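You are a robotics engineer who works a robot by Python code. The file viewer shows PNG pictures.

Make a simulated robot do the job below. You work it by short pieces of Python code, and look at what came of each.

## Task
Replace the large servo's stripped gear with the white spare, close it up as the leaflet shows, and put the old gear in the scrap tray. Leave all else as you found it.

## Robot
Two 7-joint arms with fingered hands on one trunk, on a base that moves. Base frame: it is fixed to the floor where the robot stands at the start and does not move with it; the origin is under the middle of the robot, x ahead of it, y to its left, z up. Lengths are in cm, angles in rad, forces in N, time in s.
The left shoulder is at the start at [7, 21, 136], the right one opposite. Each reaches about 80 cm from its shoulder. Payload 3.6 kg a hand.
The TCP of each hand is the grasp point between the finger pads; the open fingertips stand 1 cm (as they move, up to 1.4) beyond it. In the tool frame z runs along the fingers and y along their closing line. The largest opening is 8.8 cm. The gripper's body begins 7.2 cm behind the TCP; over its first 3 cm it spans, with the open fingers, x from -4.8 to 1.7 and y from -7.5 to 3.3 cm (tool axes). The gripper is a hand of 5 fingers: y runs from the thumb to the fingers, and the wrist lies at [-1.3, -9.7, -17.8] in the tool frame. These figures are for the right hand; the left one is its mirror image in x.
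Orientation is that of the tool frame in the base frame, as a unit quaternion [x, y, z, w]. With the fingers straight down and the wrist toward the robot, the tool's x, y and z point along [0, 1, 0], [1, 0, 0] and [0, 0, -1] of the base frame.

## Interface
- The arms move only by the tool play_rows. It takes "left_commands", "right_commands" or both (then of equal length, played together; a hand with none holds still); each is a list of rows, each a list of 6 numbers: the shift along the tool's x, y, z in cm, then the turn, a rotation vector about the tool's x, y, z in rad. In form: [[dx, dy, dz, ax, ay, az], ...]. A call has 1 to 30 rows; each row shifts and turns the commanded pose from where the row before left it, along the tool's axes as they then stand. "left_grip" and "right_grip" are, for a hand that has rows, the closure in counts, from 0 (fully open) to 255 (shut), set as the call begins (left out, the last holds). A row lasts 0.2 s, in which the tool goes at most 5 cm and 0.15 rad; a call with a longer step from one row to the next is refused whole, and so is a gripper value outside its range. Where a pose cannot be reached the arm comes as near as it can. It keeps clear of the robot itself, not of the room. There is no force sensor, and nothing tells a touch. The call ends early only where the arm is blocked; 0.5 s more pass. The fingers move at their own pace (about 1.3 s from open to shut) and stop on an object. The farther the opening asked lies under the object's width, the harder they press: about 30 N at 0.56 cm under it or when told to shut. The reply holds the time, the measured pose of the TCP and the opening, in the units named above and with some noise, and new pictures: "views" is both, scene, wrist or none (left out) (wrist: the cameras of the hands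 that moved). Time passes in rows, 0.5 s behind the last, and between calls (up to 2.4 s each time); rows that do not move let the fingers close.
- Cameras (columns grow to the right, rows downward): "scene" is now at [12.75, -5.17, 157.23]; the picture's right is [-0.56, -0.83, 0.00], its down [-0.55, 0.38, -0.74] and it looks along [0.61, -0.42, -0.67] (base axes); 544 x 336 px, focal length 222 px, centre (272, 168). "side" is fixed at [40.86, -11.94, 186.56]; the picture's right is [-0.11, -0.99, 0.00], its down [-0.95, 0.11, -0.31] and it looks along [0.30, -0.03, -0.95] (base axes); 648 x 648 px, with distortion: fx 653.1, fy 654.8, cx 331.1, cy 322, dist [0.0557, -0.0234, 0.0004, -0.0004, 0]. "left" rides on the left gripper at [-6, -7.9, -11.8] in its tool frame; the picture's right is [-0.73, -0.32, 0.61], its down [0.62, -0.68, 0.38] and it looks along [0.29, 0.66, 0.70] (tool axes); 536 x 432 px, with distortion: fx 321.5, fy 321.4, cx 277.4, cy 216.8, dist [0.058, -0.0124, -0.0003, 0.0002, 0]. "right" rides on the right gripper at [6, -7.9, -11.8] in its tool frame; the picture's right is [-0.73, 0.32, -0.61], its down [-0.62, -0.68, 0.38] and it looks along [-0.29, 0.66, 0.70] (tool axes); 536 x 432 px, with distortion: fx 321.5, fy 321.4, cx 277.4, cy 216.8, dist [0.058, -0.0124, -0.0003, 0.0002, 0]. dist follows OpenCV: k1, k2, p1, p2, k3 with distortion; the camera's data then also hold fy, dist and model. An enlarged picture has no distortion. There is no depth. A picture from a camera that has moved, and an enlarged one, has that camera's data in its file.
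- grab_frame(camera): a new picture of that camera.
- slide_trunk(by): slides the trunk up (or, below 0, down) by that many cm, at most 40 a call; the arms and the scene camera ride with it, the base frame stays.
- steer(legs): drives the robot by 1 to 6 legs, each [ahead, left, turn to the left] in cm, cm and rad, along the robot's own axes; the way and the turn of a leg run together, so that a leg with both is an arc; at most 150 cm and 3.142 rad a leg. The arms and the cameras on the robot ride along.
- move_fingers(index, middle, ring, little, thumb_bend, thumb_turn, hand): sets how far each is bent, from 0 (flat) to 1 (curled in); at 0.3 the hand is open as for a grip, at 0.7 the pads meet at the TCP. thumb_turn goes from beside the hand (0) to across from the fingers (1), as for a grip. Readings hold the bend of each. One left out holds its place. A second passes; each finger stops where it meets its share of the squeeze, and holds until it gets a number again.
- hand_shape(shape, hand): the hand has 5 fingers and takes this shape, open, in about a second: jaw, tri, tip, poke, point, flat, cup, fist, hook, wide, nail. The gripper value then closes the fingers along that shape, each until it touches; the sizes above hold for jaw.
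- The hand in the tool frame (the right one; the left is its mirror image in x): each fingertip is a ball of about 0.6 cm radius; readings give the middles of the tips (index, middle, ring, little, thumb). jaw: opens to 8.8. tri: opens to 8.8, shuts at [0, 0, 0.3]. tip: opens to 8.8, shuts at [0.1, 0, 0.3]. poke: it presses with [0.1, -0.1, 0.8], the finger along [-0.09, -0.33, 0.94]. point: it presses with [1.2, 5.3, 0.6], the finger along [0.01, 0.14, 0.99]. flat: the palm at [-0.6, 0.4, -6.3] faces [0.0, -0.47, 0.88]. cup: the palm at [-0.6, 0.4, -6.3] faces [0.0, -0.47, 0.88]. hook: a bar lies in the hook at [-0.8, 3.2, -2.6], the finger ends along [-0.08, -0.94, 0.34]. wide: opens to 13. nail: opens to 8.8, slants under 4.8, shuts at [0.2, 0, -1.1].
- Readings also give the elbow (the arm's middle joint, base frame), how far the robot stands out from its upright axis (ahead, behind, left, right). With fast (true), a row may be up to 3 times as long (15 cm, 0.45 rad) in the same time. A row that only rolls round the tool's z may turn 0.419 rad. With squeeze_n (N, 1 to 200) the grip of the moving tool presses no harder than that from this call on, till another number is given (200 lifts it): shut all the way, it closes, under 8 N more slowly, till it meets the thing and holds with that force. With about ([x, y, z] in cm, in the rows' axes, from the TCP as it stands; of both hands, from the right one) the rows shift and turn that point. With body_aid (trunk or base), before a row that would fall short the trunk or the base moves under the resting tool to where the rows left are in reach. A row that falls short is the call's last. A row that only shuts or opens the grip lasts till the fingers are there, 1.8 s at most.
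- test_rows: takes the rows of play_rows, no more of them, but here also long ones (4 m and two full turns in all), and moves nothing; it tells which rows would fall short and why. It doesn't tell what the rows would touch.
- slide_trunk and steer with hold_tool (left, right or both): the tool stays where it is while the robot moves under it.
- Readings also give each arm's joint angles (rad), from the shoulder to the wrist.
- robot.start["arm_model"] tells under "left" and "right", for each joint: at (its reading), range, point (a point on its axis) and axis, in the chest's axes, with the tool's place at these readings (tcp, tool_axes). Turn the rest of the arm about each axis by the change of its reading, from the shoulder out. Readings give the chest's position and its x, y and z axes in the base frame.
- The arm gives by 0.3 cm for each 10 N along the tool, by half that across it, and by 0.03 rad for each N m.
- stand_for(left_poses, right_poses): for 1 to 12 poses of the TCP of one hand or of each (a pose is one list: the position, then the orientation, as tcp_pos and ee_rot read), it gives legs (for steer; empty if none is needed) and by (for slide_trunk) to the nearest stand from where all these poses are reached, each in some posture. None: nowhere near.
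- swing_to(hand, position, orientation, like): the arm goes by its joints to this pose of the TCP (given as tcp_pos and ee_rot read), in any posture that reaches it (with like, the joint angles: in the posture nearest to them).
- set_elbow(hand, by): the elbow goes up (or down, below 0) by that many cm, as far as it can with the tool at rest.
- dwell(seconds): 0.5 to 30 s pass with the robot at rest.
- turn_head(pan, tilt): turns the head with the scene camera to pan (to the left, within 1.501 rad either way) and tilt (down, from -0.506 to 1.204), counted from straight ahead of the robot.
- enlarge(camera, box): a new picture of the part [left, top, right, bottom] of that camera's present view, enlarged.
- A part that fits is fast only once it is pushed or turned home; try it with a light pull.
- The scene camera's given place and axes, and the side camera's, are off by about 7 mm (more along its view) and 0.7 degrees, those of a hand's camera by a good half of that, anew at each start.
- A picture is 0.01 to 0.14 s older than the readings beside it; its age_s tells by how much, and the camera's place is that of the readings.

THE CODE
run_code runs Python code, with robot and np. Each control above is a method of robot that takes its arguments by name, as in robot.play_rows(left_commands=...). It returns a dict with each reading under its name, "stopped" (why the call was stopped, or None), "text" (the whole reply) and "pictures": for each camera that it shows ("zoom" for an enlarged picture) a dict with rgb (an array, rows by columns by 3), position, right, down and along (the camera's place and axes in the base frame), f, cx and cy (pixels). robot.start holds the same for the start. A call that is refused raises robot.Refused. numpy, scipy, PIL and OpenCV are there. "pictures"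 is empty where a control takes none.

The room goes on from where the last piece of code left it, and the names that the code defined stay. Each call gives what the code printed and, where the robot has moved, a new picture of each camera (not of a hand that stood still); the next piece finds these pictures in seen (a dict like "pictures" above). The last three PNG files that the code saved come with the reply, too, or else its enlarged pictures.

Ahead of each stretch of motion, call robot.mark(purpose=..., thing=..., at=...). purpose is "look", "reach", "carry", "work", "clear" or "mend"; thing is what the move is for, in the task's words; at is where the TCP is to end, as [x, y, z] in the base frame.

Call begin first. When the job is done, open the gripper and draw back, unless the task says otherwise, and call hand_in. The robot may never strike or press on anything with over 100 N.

Request:
begin()

```text
The code runs in /workdir/runs/start0.
time: 0.0
left_tcp_pos: [53.49, 19.16, 100.75]
left_ee_rot: [0.707, 0.707, 0.0, -0.001]
left_grip_width: 8.77
left_shape: jaw
left_bend: [0.3, 0.3, 0.3, 0.3, 0.3, 0.97]
left_fingertips: [[-0.52, 4.93, 0.19], [0.95, 4.99, 0.31], [2.24, 5.01, -0.02], [3.61, 4.85, -1.67], [-0.03, -4.93, 0.09]]
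left_joint angles: [0.278, 0.323, -0.288, 1.859, 0.185, -1.408, 0.36]
left_elbow: [17.86, 30.36, 108.54]
right_tcp_pos: [50.0, -31.03, 102.83]
right_ee_rot: [0.707, 0.707, 0.0, -0.001]
right_grip_width: 8.76
right_shape: jaw
right_bend: [0.3, 0.3, 0.3, 0.3, 0.3, 0.97]
right_fingertips: [[0.46, 4.89, 0.18], [-0.92, 4.9, 0.29], [-2.28, 5.0, 0.05], [-3.56, 4.83, -1.57], [-0.02, -4.99, 0.03]]
right_joint angles: [0.199, 0.885, -0.312, 1.96, 0.606, -1.201, 0.532]
right_elbow: [13.81, -44.15, 116.83]
trunk travel left (down, up): [-89.6, 4.4]
robot x, y, heading: [-0.06, 0.03, 0.0]
stands out: [59.9, 26.7, 36.6, 52.1]
chest position: [0.2, -0.09, 136.05]
chest axes: [[1.0, 0.0, -0.0022], [0.0, 1.0, 0.0006], [0.0022, -0.0006, 1.0]]
head pan, tilt: [-0.599, 0.733]
at 0 s; pictures: scene, right, left, side
```

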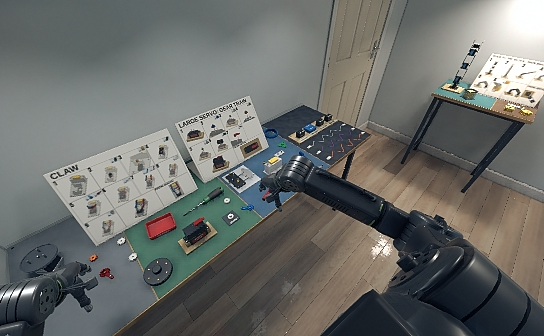

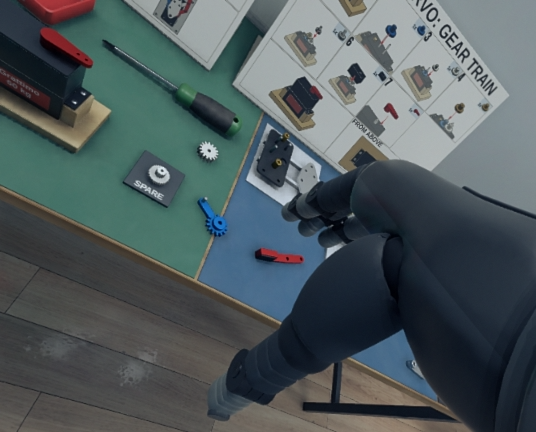

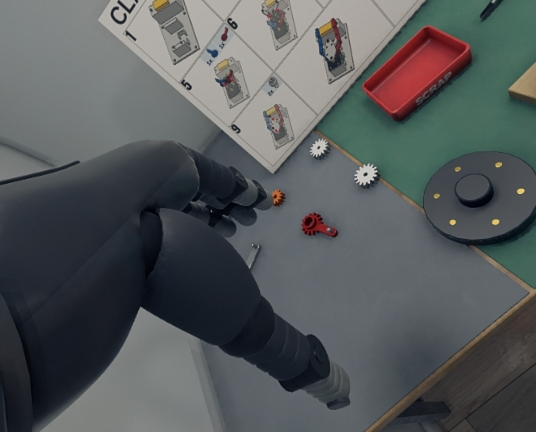

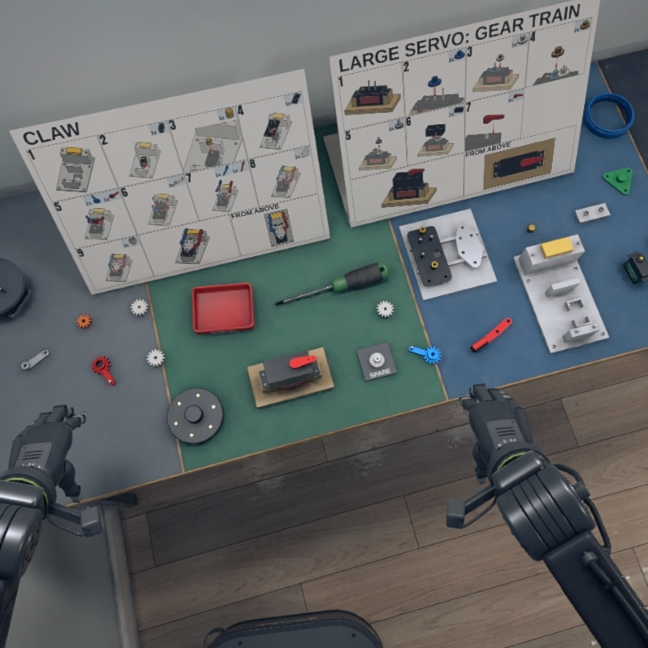

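```python
from PIL import Image
import os
def save(p,name):
    Image.fromarray(np.asarray(p['rgb']).astype(np.uint8)).save(name)
print(robot.start.keys())
print(robot.start['arm_model'])
for k,p in robot.start['pictures'].items():
    print(k,{a:b for a,b in p.items() if a!='rgb'})
r=robot.enlarge(camera='side',box=[325,0,605,230]); save(r['pictures']['zoom'],'a.png')
print(r['text']); print({a:b for a,b in r['pictures']['zoom'].items() if a!='rgb'}, r['pictures']['zoom']['rgb'].shape)
r=robot.enlarge(camera='side',box=[235,320,415,430]); save(r['pictures']['zoom'],'b.png')
```

```text
dict_keys(['stopped', 'text', 'time', 'left_tcp_pos', 'left_ee_rot', 'left_grip_width', 'left_shape', 'left_bend', 'left_fingertips', 'left_joint angles', 'left_elbow', 'right_tcp_pos', 'right_ee_rot', 'right_grip_width', 'right_shape', 'right_bend', 'right_fingertips', 'right_joint angles', 'right_elbow', 'trunk travel left (down, up)', 'robot x, y, heading', 'stands out', 'chest position', 'chest axes', 'head pan, tilt', 'pictures', 'arm_model'])
{'left': {'at': [0.27768, 0.32376, -0.28728, 1.85808, 0.1857, -1.40831, 0.36024], 'range': [[-1.15192, 2.96706], [-0.40143, 2.56563], [-2.56563, 2.56563], [0.03491, 2.51327], [-2.86234, 2.86234], [-1.41372, 1.41372], [-3.00197, 3.00197]], 'point': [[6.7, 14.32, 0.02], [6.7, 21.12, 0.02], [9.11, 24.04, -8.37], [17.49, 30.07, -27.42], [26.77, 27.5, -25.82], [43.28, 20.62, -17.31], [46.61, 20.62, -21.7]], 'axis': [[0.0, -1.0, 0.0006], [0.9611, 0.0002, 0.2763], [-0.2619, -0.3175, 0.9114], [-0.188, -0.9095, -0.3708], [-0.8336, 0.3474, -0.4294], [-0.2807, -0.936, -0.2124], [-0.6044, 0.0004, 0.7967]], 'slides': [False, False, False, False, False, False, False], 'tcp': [53.03, 19.35, -35.06], 'tool_axes': [[-0.0001, 1.0, -0.0007], [1.0, 0.0001, 0.0032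], [0.0032, -0.0007, -1.0]]}, 'right': {'at': [0.19932, 0.88471, -0.31172, 1.95983, 0.60633, -1.19991, 0.53267], 'range': [[-1.15192, 2.96706], [-0.40143, 2.56563], [-2.56563, 2.56563], [0.03491, 2.51327], [-2.86234, 2.86234], [-1.41372, 1.41372], [-3.00197, 3.00197]], 'point': [[6.7, -14.15, 0.04], [6.7, -20.94, 0.04], [7.87, -28.06, -5.67], [13.44, -44.12, -19.11], [22.87, -41.58, -19.0], [39.88, -32.21, -15.11], [43.2, -32.21, -19.49]], 'axis': [[0.0, -1.0, 0.0006], [-0.9798, -0.0001, -0.2001], [0.1268, -0.7741, -0.6203], [0.1532, -0.6025, 0.7833], [0.8587, 0.4734, 0.1963], [0.4046, -0.8613, 0.3075], [0.6044, -0.0005, -0.7967]], 'slides': [False, False, False, False, False, False, False], 'tcp': [49.62, -30.96, -32.86], 'tool_axes': [[0.0001, 1.0, -0.0006], [1.0, -0.0001, 0.0033], [0.0033, -0.0006, -1.0]]}}
scene {'position': array([ 12.75,  -5.17, 157.23]), 'right': array([-5.641e-01, -8.257e-01,  7.000e-04]), 'down': array([-0.5537,  0.3776, -0.7422]), 'along': array([ 0.6126, -0.4191, -0.6702]), 'f': 222.3, 'cx': 272.0, 'cy': 168.0, 'age_s': 0.042}
right {'position': array([ 42.2 , -25.11, 114.69]), 'right': array([ 0.3233, -0.7259,  0.6071]), 'down': array([-0.6811, -0.6238, -0.3833]), 'along': array([ 0.6569, -0.2896, -0.6962]), 'f': 321.5, 'cx': 277.4, 'cy': 216.8, 'fy': 321.4, 'dist': array([ 0.058 , -0.0124, -0.0003,  0.0002,  0.    ]), 'model': 'radial', 'age_s': 0.028}
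left {'position': array([ 45.7 ,  13.24, 112.54]), 'right': array([-0.3233, -0.7249, -0.6083]), 'down': array([-0.6814,  0.6244, -0.382 ]), 'along': array([ 0.6567,  0.291 , -0.6957]), 'f': 321.5, 'cx': 277.4, 'cy': 216.8, 'fy': 321.4, 'dist': array([ 0.058 , -0.0124, -0.0003,  0.0002,  0.    ]), 'model': 'radial', 'age_s': 0.038}
side {'position': array([ 40.86, -11.94, 186.56]), 'right': array([-0.1106, -0.9939,  0.    ]), 'down': array([-0.9464,  0.1054, -0.3054]), 'along': array([ 0.3035, -0.0338, -0.9522]), 'f': 653.1, 'cx': 331.1, 'cy': 322.0, 'fy': 654.8, 'dist': array([ 0.0557, -0.0234,  0.0004, -0.0004,  0.    ]), 'model': 'radial', 'age_s': 0.063}
2.34 times; it has an f, cx and cy of its own
{'position': array([ 40.86, -11.94, 186.56]), 'right': array([-0.1106, -0.9939,  0.    ]), 'down': array([-0.9464,  0.1054, -0.3054]), 'along': array([ 0.3035, -0.0338, -0.9522]), 'f': 1525.3, 'cx': 14.1, 'cy': 765.4, 'age_s': 0.063} (648, 648, 3)
at 0 s; pictures: a.png, b.png
```

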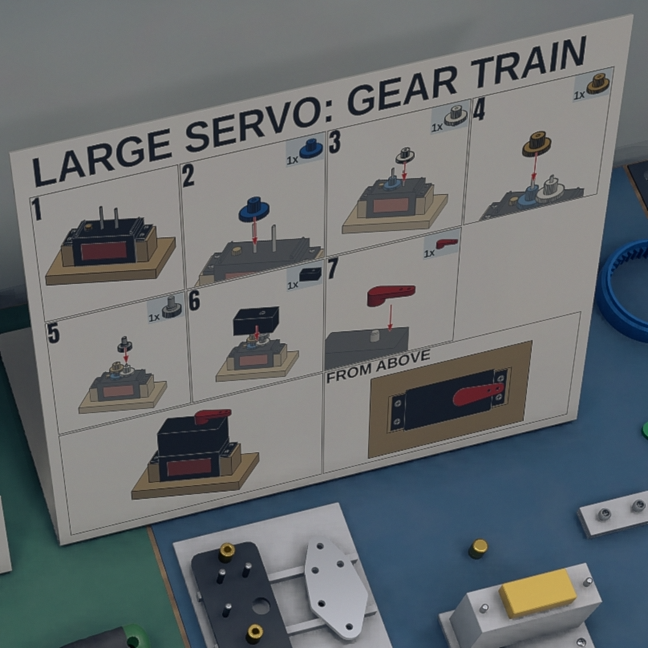

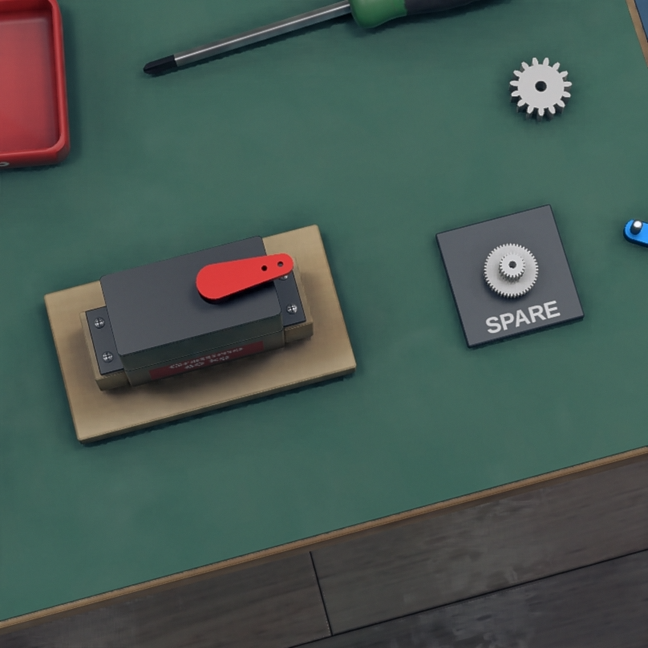

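```python
for n,b in zip('abc',[[335,55,445,165],[430,25,540,135],[495,5,605,115]]):
    r=robot.enlarge(camera='side',box=b); save(r['pictures']['zoom'],n+'.png')
```

```text
at 0 s; pictures: a.png, b.png, c.png
```

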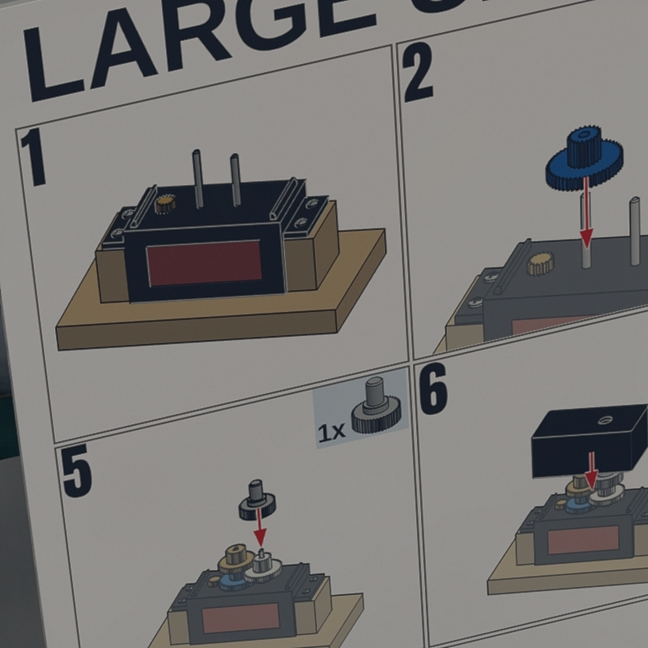

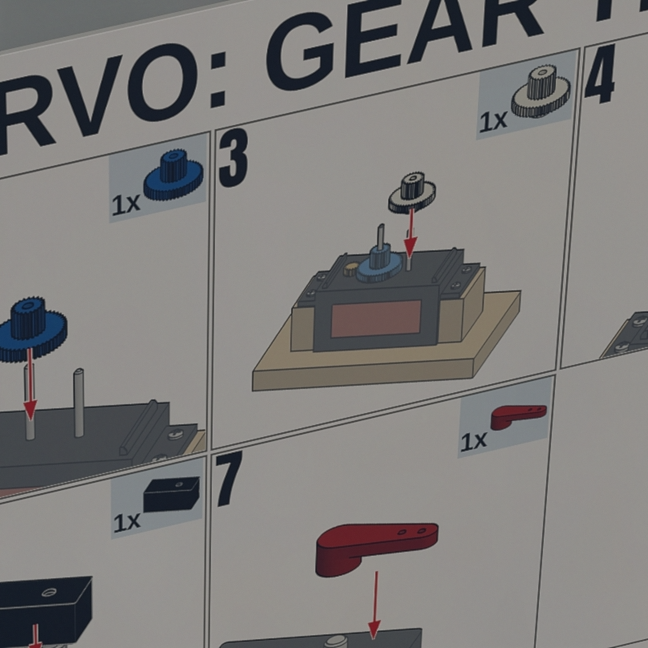

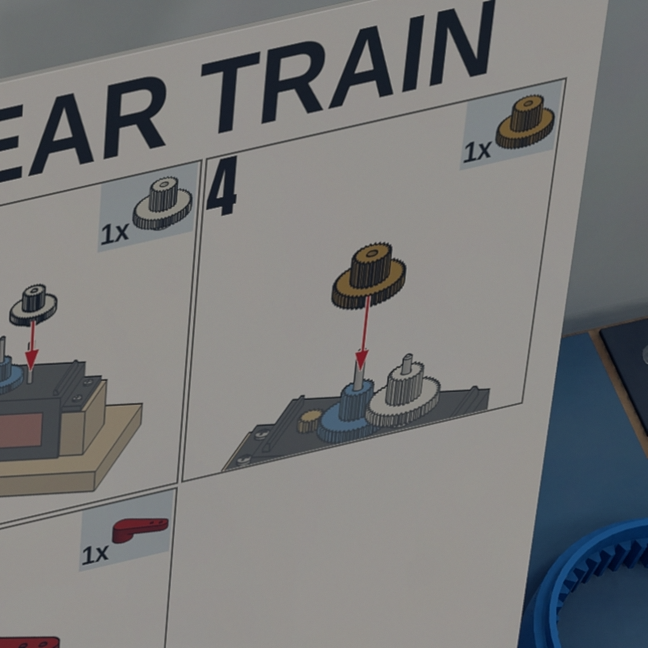

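```python
for n,b in zip('abc',[[345,110,455,220],[455,85,565,195],[240,325,345,430]]):
    r=robot.enlarge(camera='side',box=b); save(r['pictures']['zoom'],n+'.png')
```

```text
at 0 s; pictures: a.png, b.png, c.png
```

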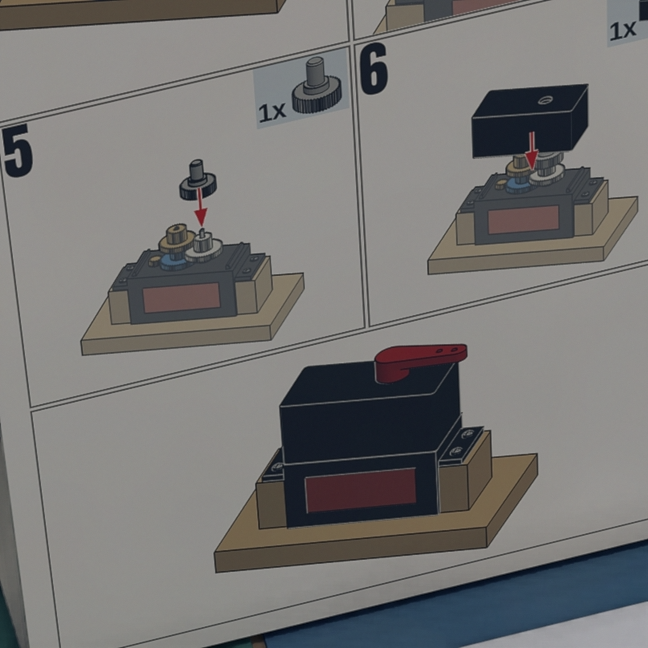

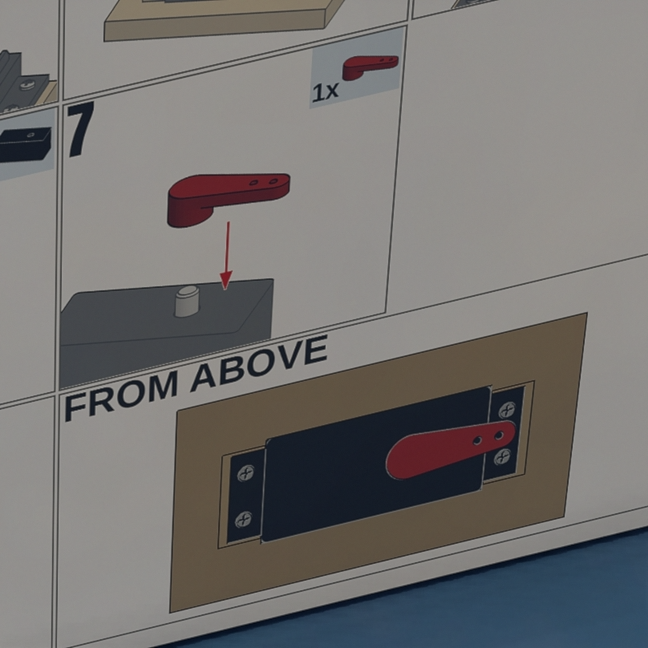

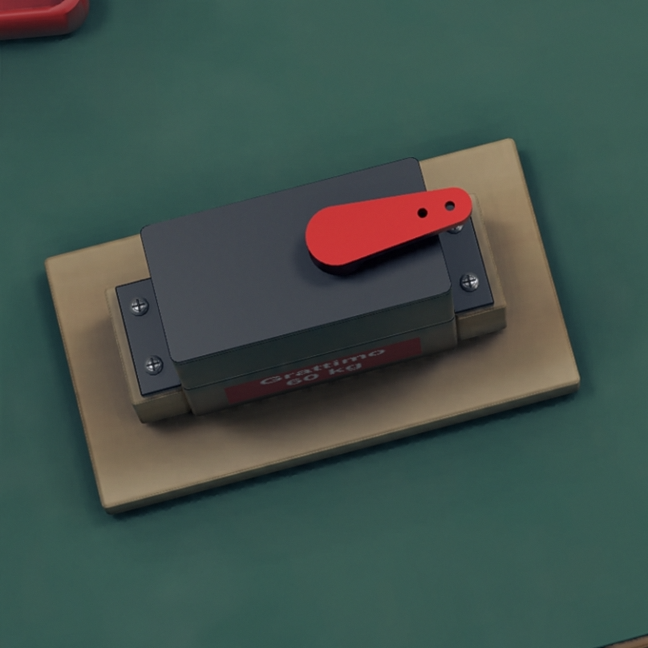

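```python
for n,b in zip('abc',[[270,0,500,180],[0,0,190,215],[110,130,210,215]]):
    r=robot.enlarge(camera='right',box=b); save(r['pictures']['zoom'],n+'.png')
```

```text
at 0 s; pictures: a.png, b.png, c.png
```

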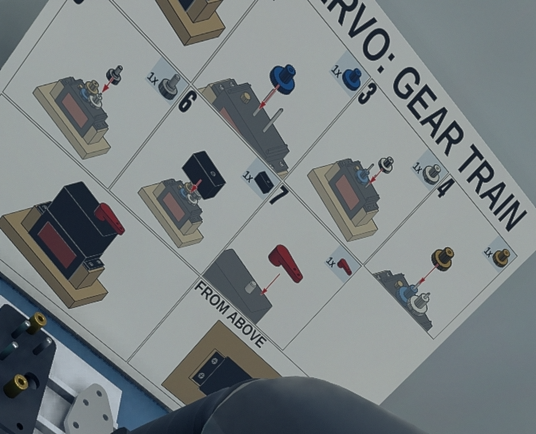

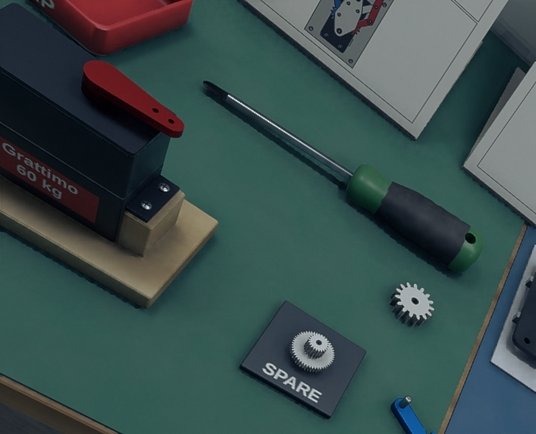

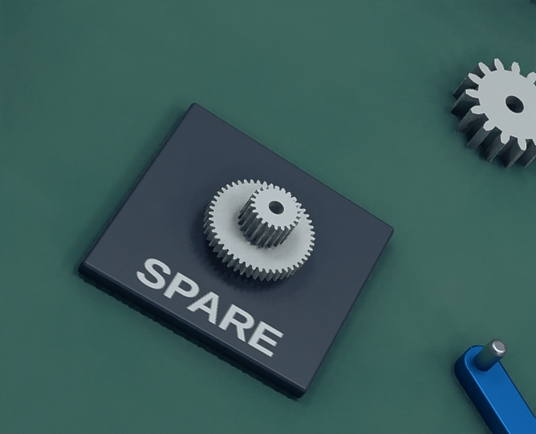

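```python
import cv2, pickle
from scipy.spatial.transform import Rotation as Rot
from scipy.optimize import least_squares
np.set_printoptions(precision=3,suppress=True,linewidth=160)
PICS={}
def zoom(cam,box,name):
    r=robot.enlarge(camera=cam,box=[int(x) for x in box]); p=dict(r['pictures']['zoom']); p['cam']=cam
    p['st']=STATE.copy()
    PICS[name]=p; save(p,name+'.png'); return p
STATE={k:v for k,v in robot.start.items() if k not in('pictures','arm_model','text')}
def ray(p,u,v):
    if 'dist' in p and p.get('dist') is not None:
        K=np.array([[p['f'],0,p['cx']],[0,p.get('fy',p['f']),p['cy']],[0,0,1]])
        x,y=cv2.undistortPoints(np.array([[[u,v]]],float),K,np.array(p['dist']))[0,0]
    else:
        x,y=(u-p['cx'])/p['f'],(v-p['cy'])/p['f']
    d=x*np.array(p['right'])+y*np.array(p['down'])+np.array(p['along'])
    return np.array(p['position'],float),d/np.linalg.norm(d)
def onz(p,u,v,z):
    o,d=ray(p,u,v); return o+d*(z-o[2])/d[2]
def tri(obs):
    A=np.zeros((3,3));b=np.zeros(3);rs=[]
    for p,u,v in obs:
        o,d=ray(p,u,v);M=np.eye(3)-np.outer(d,d);A+=M;b+=M@o;rs.append((o,M))
    X=np.linalg.solve(A,b);return X,[round(float(np.linalg.norm(M@(X-o))),3) for o,M in rs]
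def proj(p,X):
    X=np.atleast_2d(X)-np.array(p['position']);R=np.array([p['right'],p['down'],p['along']]);c=X@R.T
    x=c[:,0]/c[:,2];y=c[:,1]/c[:,2]
    if 'dist' in p and p.get('dist') is not None:
        k=p['dist'];r2=x*x+y*y;s=1+k[0]*r2+k[1]*r2*r2
        x,y=x*s+2*k[2]*x*y+k[3]*(r2+2*x*x),y*s+k[2]*(r2+2*y*y)+2*k[3]*x*y
    return np.stack([p['cx']+p['f']*x,p['cy']+p.get('fy',p['f'])*y],1)
zoom('side',[238,320,346,428],'s0_servo')
zoom('right',[0,20,130,160],'r0_servo')
zoom('scene',[160,200,250,262],'c0_servo')
for k in PICS: print(k,PICS[k]['rgb'].shape,PICS[k]['f'],PICS[k]['cx'],PICS[k]['cy'])
```

```text
s0_servo (648, 648, 3) 3922.1 558.2 13.1
r0_servo (434, 536, 3) 1021.6 853.0 608.0
c0_servo (336, 544, 3) 1204.8 635.1 -173.4
at 0 s; pictures: s0_servo.png, r0_servo.png, c0_servo.png
```

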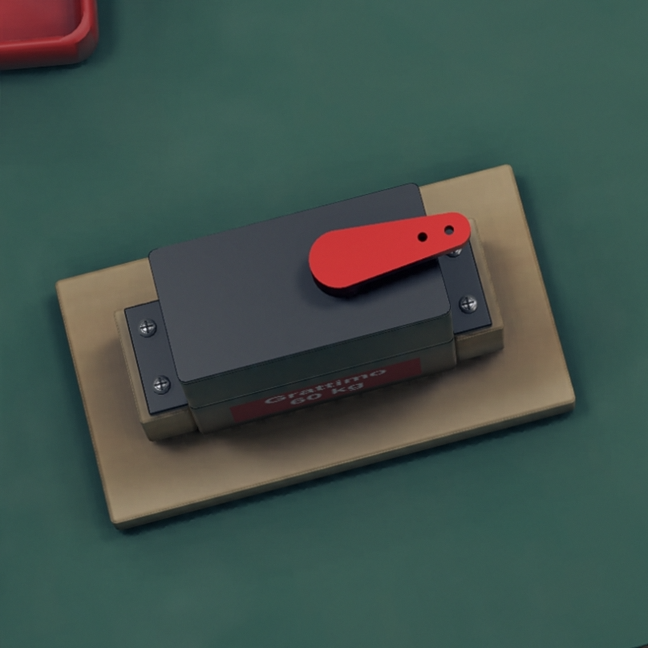

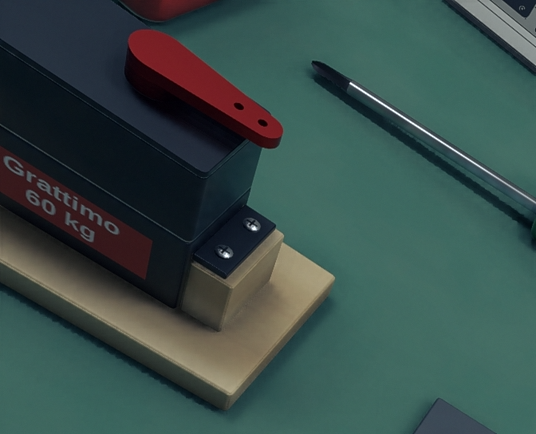

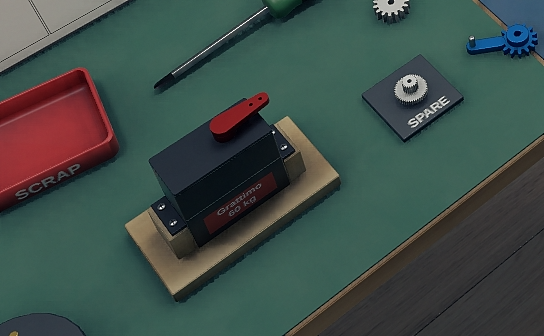

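```python
zoom('side',[340,290,448,398],'s0_spare')
zoom('right',[115,130,225,219],'r0_spare')
zoom('left',[340,10,536,260],'l0_tray')
```

```text
at 0 s; pictures: s0_spare.png, r0_spare.png, l0_tray.png
```

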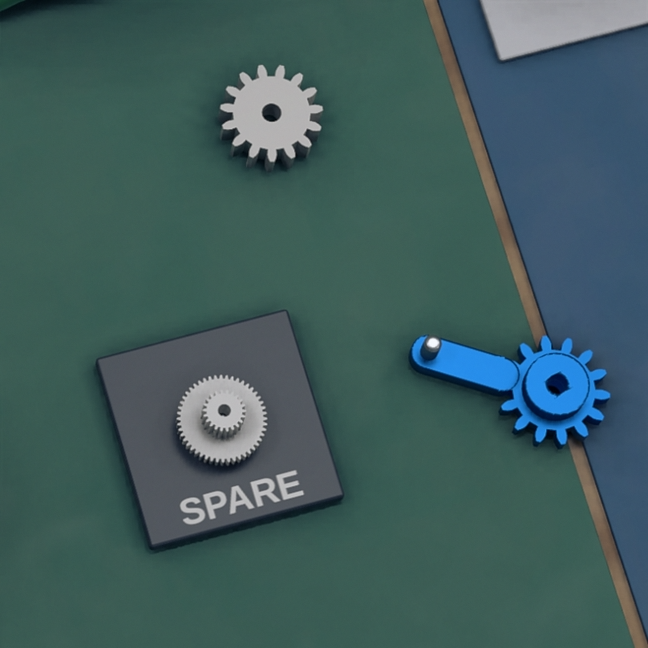

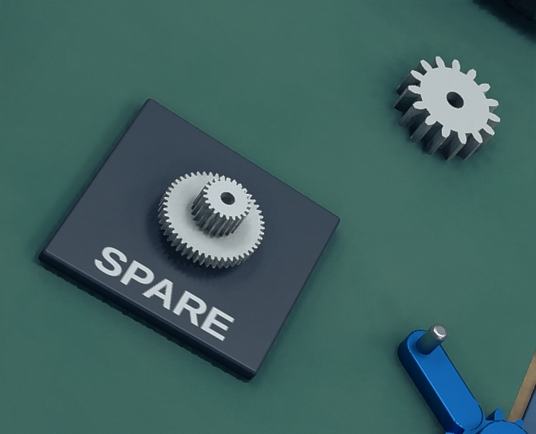

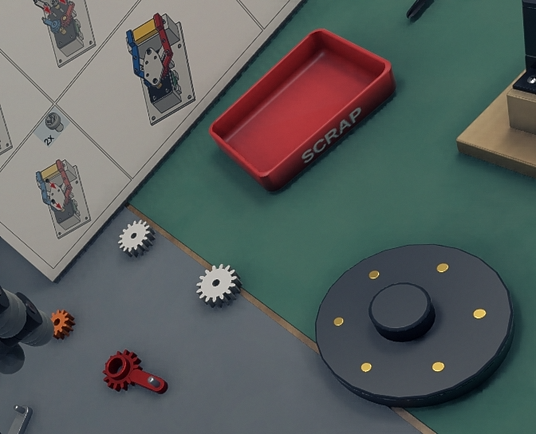

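```python
zoom('side',[110,270,290,450],'s0_tray')
zoom('scene',[100,180,260,300],'c0_all')
zoom('side',[390,200,510,320],'s0_jig')
```

```text
at 0 s; pictures: s0_tray.png, c0_all.png, s0_jig.png
```

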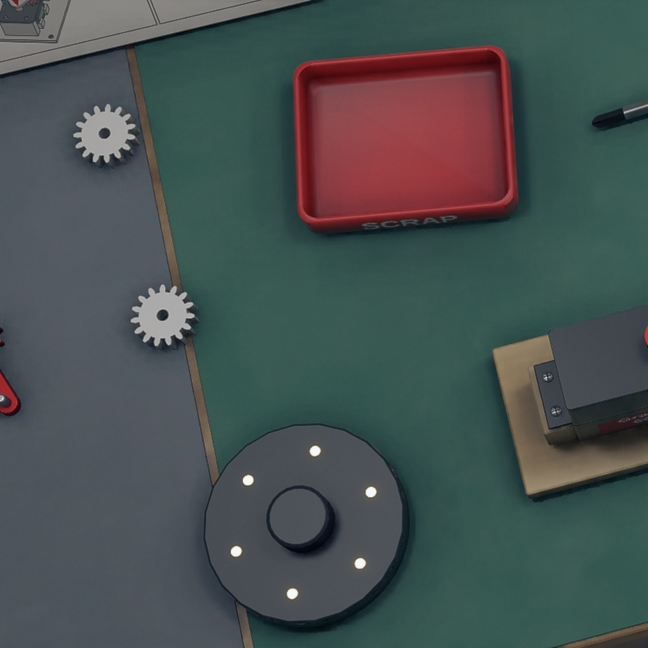

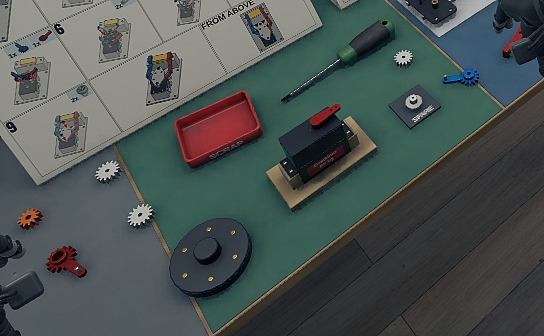

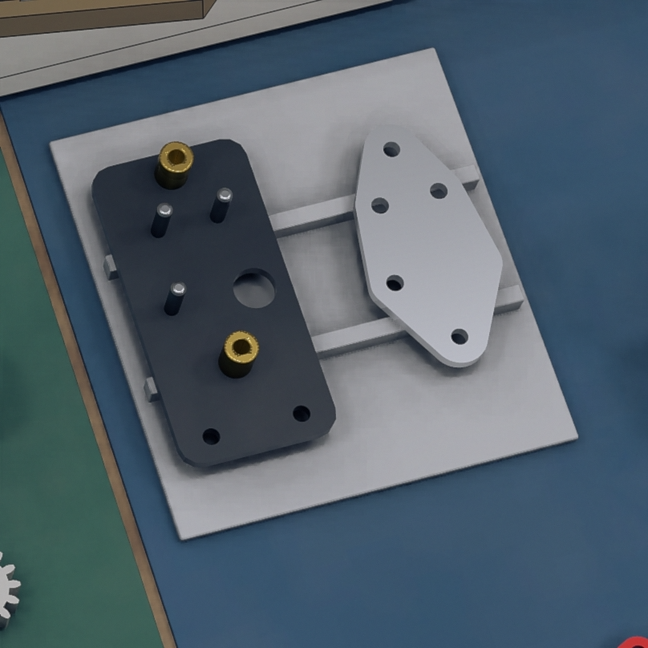

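```python
P=PICS
F={
'horn_h1':[('s0_servo',422.5,237),('r0_servo',238.5,106),('c0_servo',251.5,103.5)],
'horn_h2':[('s0_servo',449,230),('r0_servo',262.5,123),('c0_servo',259.5,98.5)],
'scr_RF':[('s0_servo',467,304),('r0_servo',224.5,251),('c0_servo',284,147)],
'scr_RB':[('r0_servo',252,224.5),('c0_servo',273,133)],
'scr_LF':[('s0_servo',160.5,384),('c0_servo',173,222),('s0_tray',556,411.5)],
'scr_LB':[('s0_servo',147,327.5),('c0_servo',161,207)],
'cov_RF':[('s0_servo',450,312),('r0_servo',206,177),('c0_servo',272,131)],
'base_RF':[('s0_servo',575,400),('r0_servo',229,396),('c0_servo',340,177)],
'base_RB':[('s0_servo',510,165),('r0_servo',335,277),('c0_servo',287,116)],
'base_LF':[('s0_servo',114,523),('c0_servo',174,296),('l0_tray',458,141)],
'spare_hole':[('s0_spare',224,410),('r0_spare',228,198.5),('c0_servo',410,80)],
'g1_hole':[('s0_spare',271.5,112),('r0_spare',455,100),('c0_servo',393,4)],
'pad_BL':[('s0_spare',97,359),('r0_spare',150,98),('c0_servo',362,94)],
'pad_BR':[('s0_spare',287,310),('r0_spare',340,219),('c0_servo',420,53)],
'pad_FR':[('s0_spare',343,494),('r0_spare',252,374),('c0_servo',464,96)],
'pad_FL':[('s0_spare',151,545),('r0_spare',39,254),('c0_servo',404,138)],
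'g2':[('s0_tray',162.5,315),('l0_tray',216.5,283),('c0_all',140.5,213)],
'g3':[('s0_tray',104.5,133),('l0_tray',134,236),('c0_all',107,170)],
'dot':[('s0_tray',371,492),('l0_tray',442.5,268),('c0_all',235,251)],
}
for k,o in F.items():
    X,e=tri([(P[n],u,v) for n,u,v in o]);print(k,X,e)
```

```text
horn_h1 [ 66.767 -11.115  88.185] [0.254, 0.296, 0.525]
horn_h2 [ 66.921 -11.779  88.099] [0.293, 0.285, 0.553]
scr_RF [ 66.154 -12.125  82.899] [0.238, 0.304, 0.524]
scr_RB [ 68.559 -11.693  81.976] [0.294, 0.294]
scr_LF [64.337 -3.768 84.294] [0.15, 0.319, 0.171]
scr_LB [65.976 -3.41  84.166] [0.264, 0.264]
cov_RF [ 65.109 -11.619  86.603] [0.268, 0.292, 0.538]
base_RF [ 63.849 -14.824  79.65 ] [0.209, 0.34, 0.537]
base_RB [ 70.813 -13.713  79.789] [0.291, 0.318, 0.59]
base_LF [62.418 -1.238 83.169] [1.752, 2.061, 3.703]
spare_hole [ 67.515 -22.556  81.182] [0.228, 0.41, 0.609]
g1_hole [ 76.508 -25.204  79.667] [0.229, 0.307, 0.495]
pad_BL [ 69.906 -19.345  79.193] [0.253, 0.357, 0.584]
pad_BR [ 70.691 -24.866  79.397] [0.26, 0.446, 0.68]
pad_FR [ 65.126 -25.731  79.377] [0.167, 0.462, 0.618]
pad_FL [ 64.317 -20.213  79.253] [0.181, 0.493, 0.663]
g2 [71.379 13.945 81.212] [0.137, 0.377, 0.316]
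g3 [80.735 16.545 80.879] [0.113, 0.39, 0.415]
dot [61.755  5.065 80.535] [0.618, 0.967, 1.461]
at 0 s; pictures: none, as the robot has not moved
```

```python
for i in range(3):
    r=robot.grab_frame(camera='right'); p=r['pictures']['right']; print([k for k in r.keys()], p['position'],p['along'],p['right'])
print(r['text'])
def Rdown(yaw):  # tool straight down, yaw about base z
    return Rot.from_rotvec([0,0,yaw]).as_matrix()@np.array([[0,1,0],[1,0,0],[0,0,-1]]).T
q=Rot.from_matrix(Rdown(np.radians(9))).as_quat()
pose=lambda x,y,z:[x,y,z]+list(map(float,q))
rp=[pose(66.5,-9,83),pose(66.5,-9,95),pose(67.5,-22.5,80),pose(77,2,83),pose(75,-15,80)]
print(robot.stand_for(right_poses=rp))
print(robot.stand_for(right_poses=rp,left_poses=[pose(66.5,-9,87),pose(66.5,-9,95),pose(66,10,90)]))
# ortho map
p=robot.grab_frame(camera='side')['pictures']['side']
def ortho(p,z,x0,x1,y0,y1,s):
    xs=np.arange(x1,x0,-1/s);ys=np.arange(y1,y0,-1/s)
    X,Y=np.meshgrid(xs,ys,indexing='ij');uv=proj(p,np.stack([X.ravel(),Y.ravel(),np.full(X.size,z)],1)).astype(np.float32)
    return cv2.remap(np.asarray(p['rgb']).astype(np.uint8),uv[:,0].reshape(X.shape),uv[:,1].reshape(X.shape),cv2.INTER_CUBIC)
im=ortho(p,79.2,50,95,-40,25,14).copy()
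for x in range(50,96,5):
    cv2.line(im,(0,(95-x)*14),(im.shape[1],(95-x)*14),(255,255,0),1);cv2.putText(im,str(x),(0,(95-x)*14-2),0,0.4,(255,255,255))
for y in range(-40,26,5):
    cv2.line(im,((25-y)*14,0),((25-y)*14,im.shape[0]),(255,255,0),1);cv2.putText(im,str(y),((25-y)*14+2,12),0,0.4,(255,255,255))
Image.fromarray(im).save('a.png')
zoom('right',[180,130,536,432],'r0_hand')
zoom('side',[430,370,570,510],'s0_hand')
```

```text
['stopped', 'text', 'taken', 'pictures'] [ 42.2  -25.11 114.69] [ 0.657 -0.29  -0.696] [ 0.323 -0.726  0.607]
['stopped', 'text', 'taken', 'pictures'] [ 42.2  -25.11 114.69] [ 0.657 -0.29  -0.696] [ 0.323 -0.726  0.607]
['stopped', 'text', 'taken', 'pictures'] [ 42.2  -25.11 114.69] [ 0.657 -0.29  -0.696] [ 0.323 -0.726  0.607]
taken
{'stopped': None, 'text': 'legs: [[22.5, 7.5, 0.0]]\nby: -10.0', 'legs': [[22.5, 7.5, 0.0]], 'by': -10.0, 'pictures': {}}
{'stopped': None, 'text': 'legs: [[22.5, 0.0, 0.0]]\nby: -20.0', 'legs': [[22.5, 0.0, 0.0]], 'by': -20.0, 'pictures': {}}
at 0 s; pictures: scene, side, a.png, r0_hand.png, s0_hand.png
```

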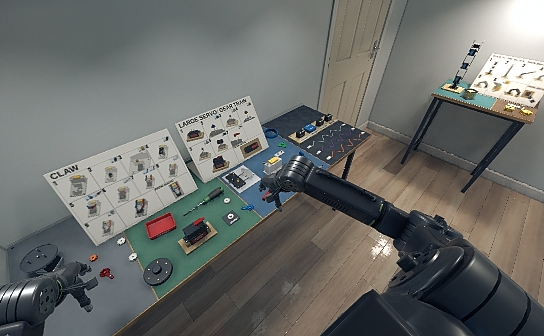

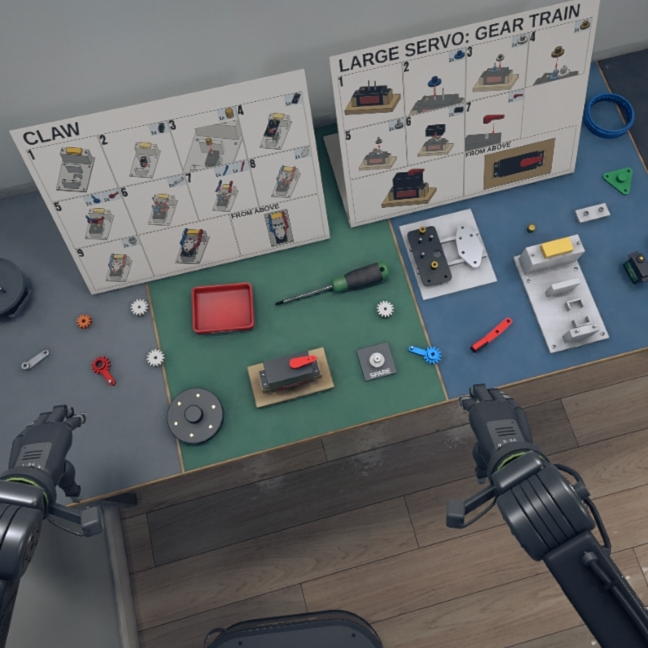

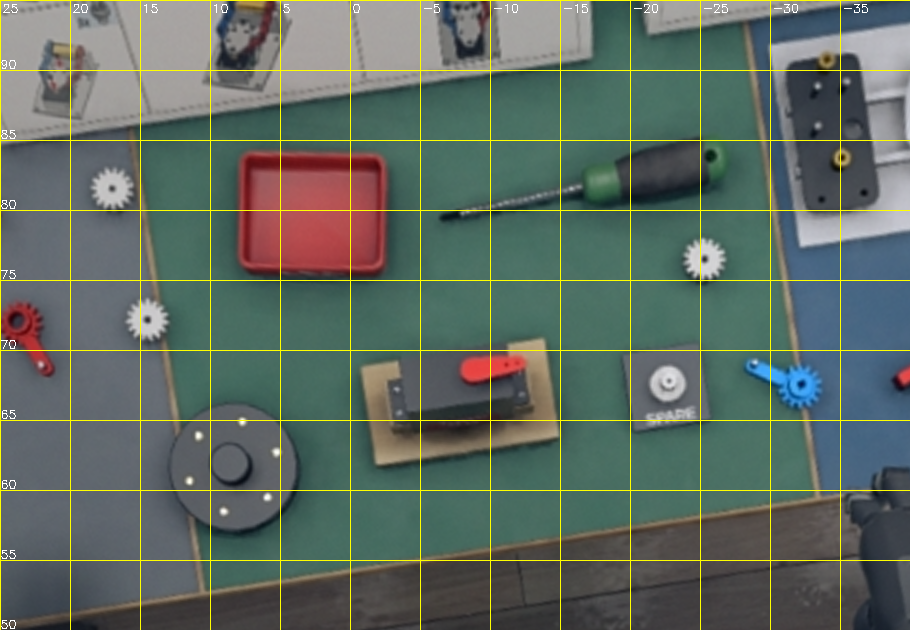

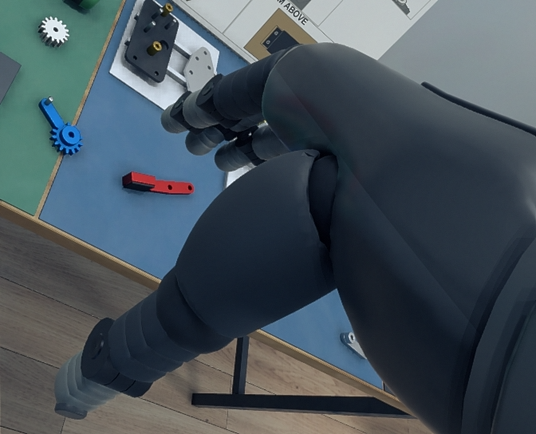

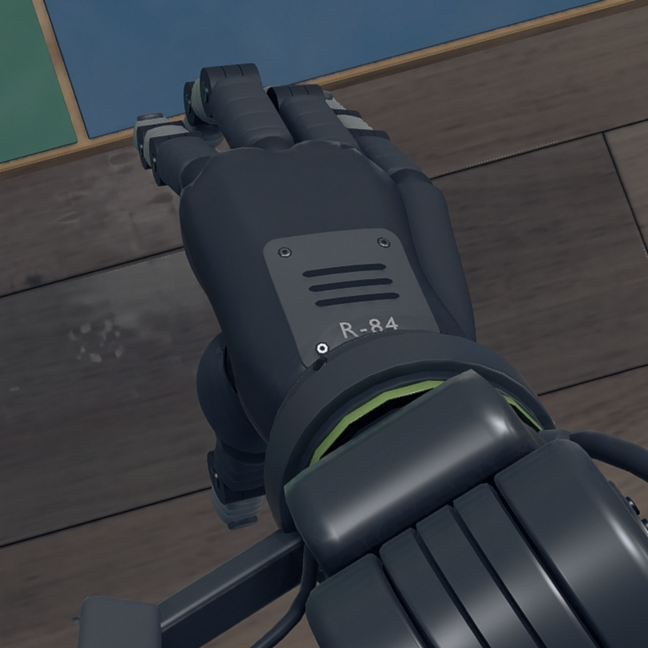

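```python
AM=robot.start['arm_model']
def fk(hand,q,full=False):
    m=AM[hand];T=np.eye(4);pts=[]
    for i in range(7):
        a=np.array(m['axis'][i]);a=a/np.linalg.norm(a);p=np.array(m['point'][i])
        pts.append((T@np.r_[p,1])[:3])
        R=Rot.from_rotvec(a*(q[i]-m['at'][i])).as_matrix();Ti=np.eye(4);Ti[:3,:3]=R;Ti[:3,3]=p-R@p;T=T@Ti
    pos=(T@np.r_[m['tcp'],1])[:3];R=T[:3,:3]@np.array(m['tool_axes']).T
    return (pos,R,pts) if full else (pos,R)
def ik(hand,pos,R,q0=None,w=0.3):
    m=AM[hand];rg=np.array(m['range']);q0=np.array(m['at']) if q0 is None else np.array(q0)
    def f(q):
        p,Rq=fk(hand,q);return np.r_[(p-pos),30*Rot.from_matrix(Rq@R.T).as_rotvec(),w*(q-q0)]
    s=least_squares(f,np.clip(q0,rg[:,0]+1e-3,rg[:,1]-1e-3),bounds=(rg[:,0],rg[:,1]));return s.x,np.linalg.norm(s.fun[:6])
yaw=np.radians(9)
for st in [(18,-3,9,-15),(22,-5,9,-12),(22,-5,9,-18),(22,-10,9,-15),(20,-8,9,-20)]:
    Rb=Rot.from_euler('z',st[2],degrees=True).as_matrix();c=np.array([st[0],st[1],136+st[3]])
    print('stand',st)
    for h,p,yw in [('right',(66.5,-9,84),0),('right',(66.5,-9,96),0),('right',(67.5,-22.5,80),0),('right',(79,2,82),0),('right',(75,-15,80),0),('left',(66.5,-9,87),0),('left',(66.5,-9,94),0),('left',(66,10,92),-40)]:
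        q,e=ik(h,Rb.T@(np.array(p)-c),Rb.T@Rdown(yaw+np.radians(yw)));print('  ',h,p,q.round(2),round(e,2))
```

```text
stand (18, -3, 9, -15)
   right (66.5, -9, 84) [ 0.32  0.55 -0.71  2.02  0.17 -1.41  0.83] 0.01
   right (66.5, -9, 96) [ 1.29  0.87 -1.52  2.21  0.69 -1.41  1.4 ] 0.04
   right (67.5, -22.5, 80) [ 0.03  0.77 -0.39  1.96  0.36 -1.08  0.62] 0.0
   right (79, 2, 82) [ 0.65  0.11 -0.72  1.26  0.09 -1.2   0.69] 0.01
   right (75, -15, 80) [ 0.35  0.53 -0.54  1.66  0.29 -1.14  0.57] 0.0
   left (66.5, -9, 87) [ 0.27 -0.4  -0.69  1.49 -0.54 -1.41  0.67] 1.62
   left (66.5, -9, 94) [ 0.26 -0.4  -0.68  1.64 -0.54 -1.41  0.59] 5.73
   left (66, 10, 92) [ 0.58  0.42 -0.69  1.93  0.65 -1.41  0.17] 0.01
stand (22, -5, 9, -12)
   right (66.5, -9, 84) [ 0.15  0.44 -0.68  2.05 -0.01 -1.4   0.79] 0.01
   right (66.5, -9, 96) [ 1.41  0.79 -1.79  2.29  0.61 -1.41  1.65] 0.05
   right (67.5, -22.5, 80) [-0.09  0.72 -0.41  2.    0.21 -1.05  0.69] 0.0
   right (79, 2, 82) [ 0.55  0.08 -0.76  1.32 -0.01 -1.2   0.77] 0.01
   right (75, -15, 80) [ 0.24  0.49 -0.57  1.73  0.17 -1.12  0.65] 0.0
   left (66.5, -9, 87) [ 0.09 -0.39 -0.68  1.63 -0.63 -1.41  0.6 ] 0.01
   left (66.5, -9, 94) [ 0.05 -0.4  -0.68  1.8  -0.65 -1.41  0.5 ] 3.98
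   left (66, 10, 92) [ 0.35  0.44 -0.56  2.05  0.58 -1.41  0.07] 0.0
stand (22, -5, 9, -18)
   right (66.5, -9, 84) [ 1.03  0.78 -1.58  2.19  0.39 -1.41  1.51] 0.06
   right (66.5, -9, 96) [ 1.65  0.79 -1.83  2.34  0.82 -1.41  1.67] 0.04
   right (67.5, -22.5, 80) [-0.05  0.8  -0.37  2.17  0.31 -1.21  0.71] 0.0
   right (79, 2, 82) [ 0.61  0.11 -0.76  1.47  0.06 -1.38  0.75] 0.01
   right (75, -15, 80) [ 0.3   0.55 -0.56  1.88  0.25 -1.3   0.66] 0.0
   left (66.5, -9, 87) [ 0.05 -0.4  -0.68  1.78 -0.65 -1.41  0.51] 3.39
   left (66.5, -9, 94) [ 0.03 -0.4  -0.7   1.92 -0.66 -1.41  0.45] 7.53
   left (66, 10, 92) [ 0.64  0.63 -0.77  2.13  0.77 -1.41  0.33] 0.01
stand (22, -10, 9, -15)
   right (66.5, -9, 84) [ 1.06  0.59 -1.68  2.03  0.36 -1.41  1.61] 0.06
   right (66.5, -9, 96) [ 1.62  0.58 -1.89  2.22  0.78 -1.41  1.79] 0.03
   right (67.5, -22.5, 80) [ 0.02  0.64 -0.51  2.08  0.15 -1.23  0.73] 0.0
   right (79, 2, 82) [ 0.64 -0.03 -0.8   1.24 -0.02 -1.27  0.81] 0.01
   right (75, -15, 80) [ 0.33  0.41 -0.64  1.76  0.12 -1.26  0.7 ] 0.0
   left (66.5, -9, 87) [ 0.01 -0.4  -0.55  1.83 -0.62 -1.41  0.38] 0.87
   left (66.5, -9, 94) [-0.01 -0.4  -0.59  1.97 -0.63 -1.41  0.33] 5.11
   left (66, 10, 92) [ 0.4   0.59 -0.49  2.09  0.76 -1.41  0.06] 0.0
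stand (20, -8, 9, -20)
   right (66.5, -9, 84) [ 1.19  0.68 -1.66  2.11  0.5  -1.41  1.56] 0.04
   right (66.5, -9, 96) [ 1.7   0.68 -1.79  2.23  0.91 -1.41  1.64] 0.03
   right (67.5, -22.5, 80) [ 0.11  0.72 -0.45  2.15  0.31 -1.32  0.71] 0.0
   right (79, 2, 82) [ 0.72  0.02 -0.77  1.33  0.07 -1.37  0.75] 0.01
   right (75, -15, 80) [ 0.41  0.47 -0.6   1.82  0.24 -1.36  0.66] 0.0
   left (66.5, -9, 87) [ 0.1  -0.4  -0.59  1.81 -0.6  -1.41  0.42] 4.07
   left (66.5, -9, 94) [ 0.1  -0.4  -0.61  1.93 -0.6  -1.41  0.37] 8.28
   left (66, 10, 92) [ 0.69  0.66 -0.7   2.07  0.88 -1.41  0.25] 0.01
at 0 s; pictures: none, as the robot has not moved
```

```python
for st in [(22,-2,9,0),(25,-2,9,0),(25,-8,9,0),(22,0,9,-4),(25,3,9,-3),(24,-4,0,0)]:
    Rb=Rot.from_euler('z',st[2],degrees=True).as_matrix();c=np.array([st[0],st[1],136+st[3]])
    print('stand',st)
    for h,p,yw in [('right',(66.5,-9,84),0),('right',(66.5,-9,94),0),('right',(67.5,-22.5,80),0),('right',(79,2,82),0),('right',(75,-15,80),0),('left',(66.5,-9,87),0),('left',(66.5,-9,94),0),('left',(66,10,92),-40)]:
        q,e=ik(h,Rb.T@(np.array(p)-c),Rb.T@Rdown(yaw+np.radians(yw)));print('  ',h,p,q.round(2),round(e,2))
p=robot.start['pictures']['side']
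for z in (0,20,40): print(z,onz(p,300,610,z),onz(p,380,645,z))
p=robot.start['pictures']['right']
print(onz(p,305,407,0),onz(p,440,413,0),onz(p,335,400,0))
```

```text
stand (22, -2, 9, 0)
   right (66.5, -9, 84) [ 0.01  0.4  -0.62  1.71 -0.11 -0.98  0.78] 0.01
   right (66.5, -9, 94) [ 0.07  0.5  -0.62  2.04  0.01 -1.3   0.78] 0.01
   right (67.5, -22.5, 80) [-0.11  0.58 -0.41  1.56  0.15 -0.66  0.57] 0.01
   right (79, 2, 82) [ 0.5   0.02 -0.72  0.91 -0.11 -0.79  0.79] 0.02
   right (75, -15, 80) [ 0.19  0.39 -0.54  1.3   0.11 -0.72  0.57] 0.01
   left (66.5, -9, 87) [ 0.23 -0.29 -0.86  1.17 -0.55 -1.16  1.02] 0.01
   left (66.5, -9, 94) [ 0.24 -0.28 -0.88  1.41 -0.49 -1.38  0.91] 0.01
   left (66, 10, 92) [ 0.19  0.31 -0.6   1.77  0.4  -1.11 -0.06] 0.0
stand (25, -2, 9, 0)
   right (66.5, -9, 84) [-0.08  0.41 -0.62  1.79 -0.17 -0.99  0.81] 0.01
   right (66.5, -9, 94) [-0.    0.51 -0.64  2.12 -0.04 -1.32  0.8 ] 0.01
   right (67.5, -22.5, 80) [-0.21  0.58 -0.38  1.65  0.09 -0.66  0.6 ] 0.01
   right (79, 2, 82) [ 0.4   0.06 -0.73  1.07 -0.15 -0.86  0.82] 0.01
   right (75, -15, 80) [ 0.1   0.42 -0.53  1.42  0.05 -0.74  0.62] 0.01
   left (66.5, -9, 87) [ 0.15 -0.25 -0.9   1.29 -0.58 -1.21  1.03] 0.01
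   left (66.5, -9, 94) [ 0.15 -0.26 -0.91  1.52 -0.54 -1.41  0.9 ] 0.01
   left (66, 10, 92) [ 0.12  0.36 -0.61  1.88  0.37 -1.11 -0.02] 0.0
stand (25, -8, 9, 0)
   right (66.5, -9, 84) [ 0.01  0.29 -0.73  1.7  -0.26 -1.06  0.88] 0.01
   right (66.5, -9, 94) [ 0.09  0.36 -0.76  2.03 -0.14 -1.39  0.84] 0.01
   right (67.5, -22.5, 80) [-0.15  0.48 -0.47  1.65 -0.05 -0.76  0.7 ] 0.01
   right (79, 2, 82) [ 0.51 -0.09 -0.8   0.84 -0.22 -0.83  0.94] 0.02
   right (75, -15, 80) [ 0.16  0.3  -0.6   1.37 -0.07 -0.8   0.71] 0.01
   left (66.5, -9, 87) [ 0.08 -0.12 -0.81  1.48 -0.52 -1.19  0.9 ] 0.01
   left (66.5, -9, 94) [ 0.11 -0.12 -0.83  1.7  -0.47 -1.41  0.81] 0.01
   left (66, 10, 92) [ 0.09  0.47 -0.5   1.88  0.53 -1.07 -0.12] 0.0
stand (22, 0, 9, -4)
   right (66.5, -9, 84) [-0.01  0.49 -0.59  1.87 -0.03 -1.08  0.76] 0.01
   right (66.5, -9, 94) [ 0.1   0.58 -0.58  2.16  0.11 -1.39  0.77] 0.0
   right (67.5, -22.5, 80) [-0.16  0.69 -0.37  1.72  0.23 -0.74  0.58] 0.0
   right (79, 2, 82) [ 0.46  0.13 -0.71  1.17 -0.03 -0.95  0.73] 0.01
   right (75, -15, 80) [ 0.17  0.5  -0.52  1.48  0.19 -0.82  0.56] 0.0
   left (66.5, -9, 87) [ 0.25 -0.33 -0.9   1.25 -0.53 -1.28  0.99] 0.01
   left (66.5, -9, 94) [ 0.19 -0.4  -0.81  1.45 -0.6  -1.41  0.8 ] 0.41
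   left (66, 10, 92) [ 0.23  0.27 -0.62  1.87  0.37 -1.24 -0.  ] 0.0
stand (25, 3, 9, -3)
   right (66.5, -9, 84) [-0.14  0.55 -0.53  1.94 -0.04 -1.01  0.76] 0.01
   right (66.5, -9, 94) [-0.06  0.67 -0.51  2.25  0.1  -1.32  0.79] 0.0
   right (67.5, -22.5, 80) [-0.29  0.72 -0.29  1.74  0.25 -0.65  0.56] 0.01
   right (79, 2, 82) [ 0.34  0.21 -0.68  1.33 -0.04 -0.96  0.73] 0.01
   right (75, -15, 80) [ 0.05  0.56 -0.47  1.55  0.2  -0.77  0.57] 0.0
   left (66.5, -9, 87) [ 0.21 -0.37 -0.97  1.2  -0.59 -1.29  1.08] 0.01
   left (66.5, -9, 94) [ 0.14 -0.4  -0.91  1.43 -0.64 -1.41  0.9 ] 0.88
   left (66, 10, 92) [ 0.16  0.25 -0.69  1.92  0.27 -1.23  0.07] 0.0
stand (24, -4, 0, 0)
   right (66.5, -9, 84) [ 0.09  0.26 -0.76  1.63 -0.16 -1.    0.73] 0.01
   right (66.5, -9, 94) [ 0.17  0.34 -0.79  1.96 -0.05 -1.33  0.72] 0.01
   right (67.5, -22.5, 80) [ 0.01  0.47 -0.57  1.54  0.1  -0.71  0.52] 0.01
   right (79, 2, 82) [ 0.58 -0.2  -0.82  0.67 -0.17 -0.71  0.82] 0.03
   right (75, -15, 80) [ 0.28  0.24 -0.67  1.22  0.05 -0.73  0.54] 0.01
   left (66.5, -9, 87) [ 0.1  -0.12 -0.77  1.46 -0.55 -1.25  1.01] 0.01
   left (66.5, -9, 94) [ 0.07 -0.19 -0.71  1.68 -0.58 -1.41  0.83] 0.01
   left (66, 10, 92) [-0.01  0.5  -0.45  1.96  0.43 -1.06  0.03] 0.0
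0 [23.105 -1.821  0.   ] [ 12.784 -21.439   0.   ]
20 [25.009 -2.906 20.   ] [ 15.794 -20.42   20.   ]
40 [26.912 -3.991 40.   ] [ 18.804 -19.402  40.   ]
[  80.288 -119.382    0.   ] [ 117.717 -211.407    0.   ] [  89.617 -134.452    0.   ]
at 0 s; pictures: none, as the robot has not moved
```

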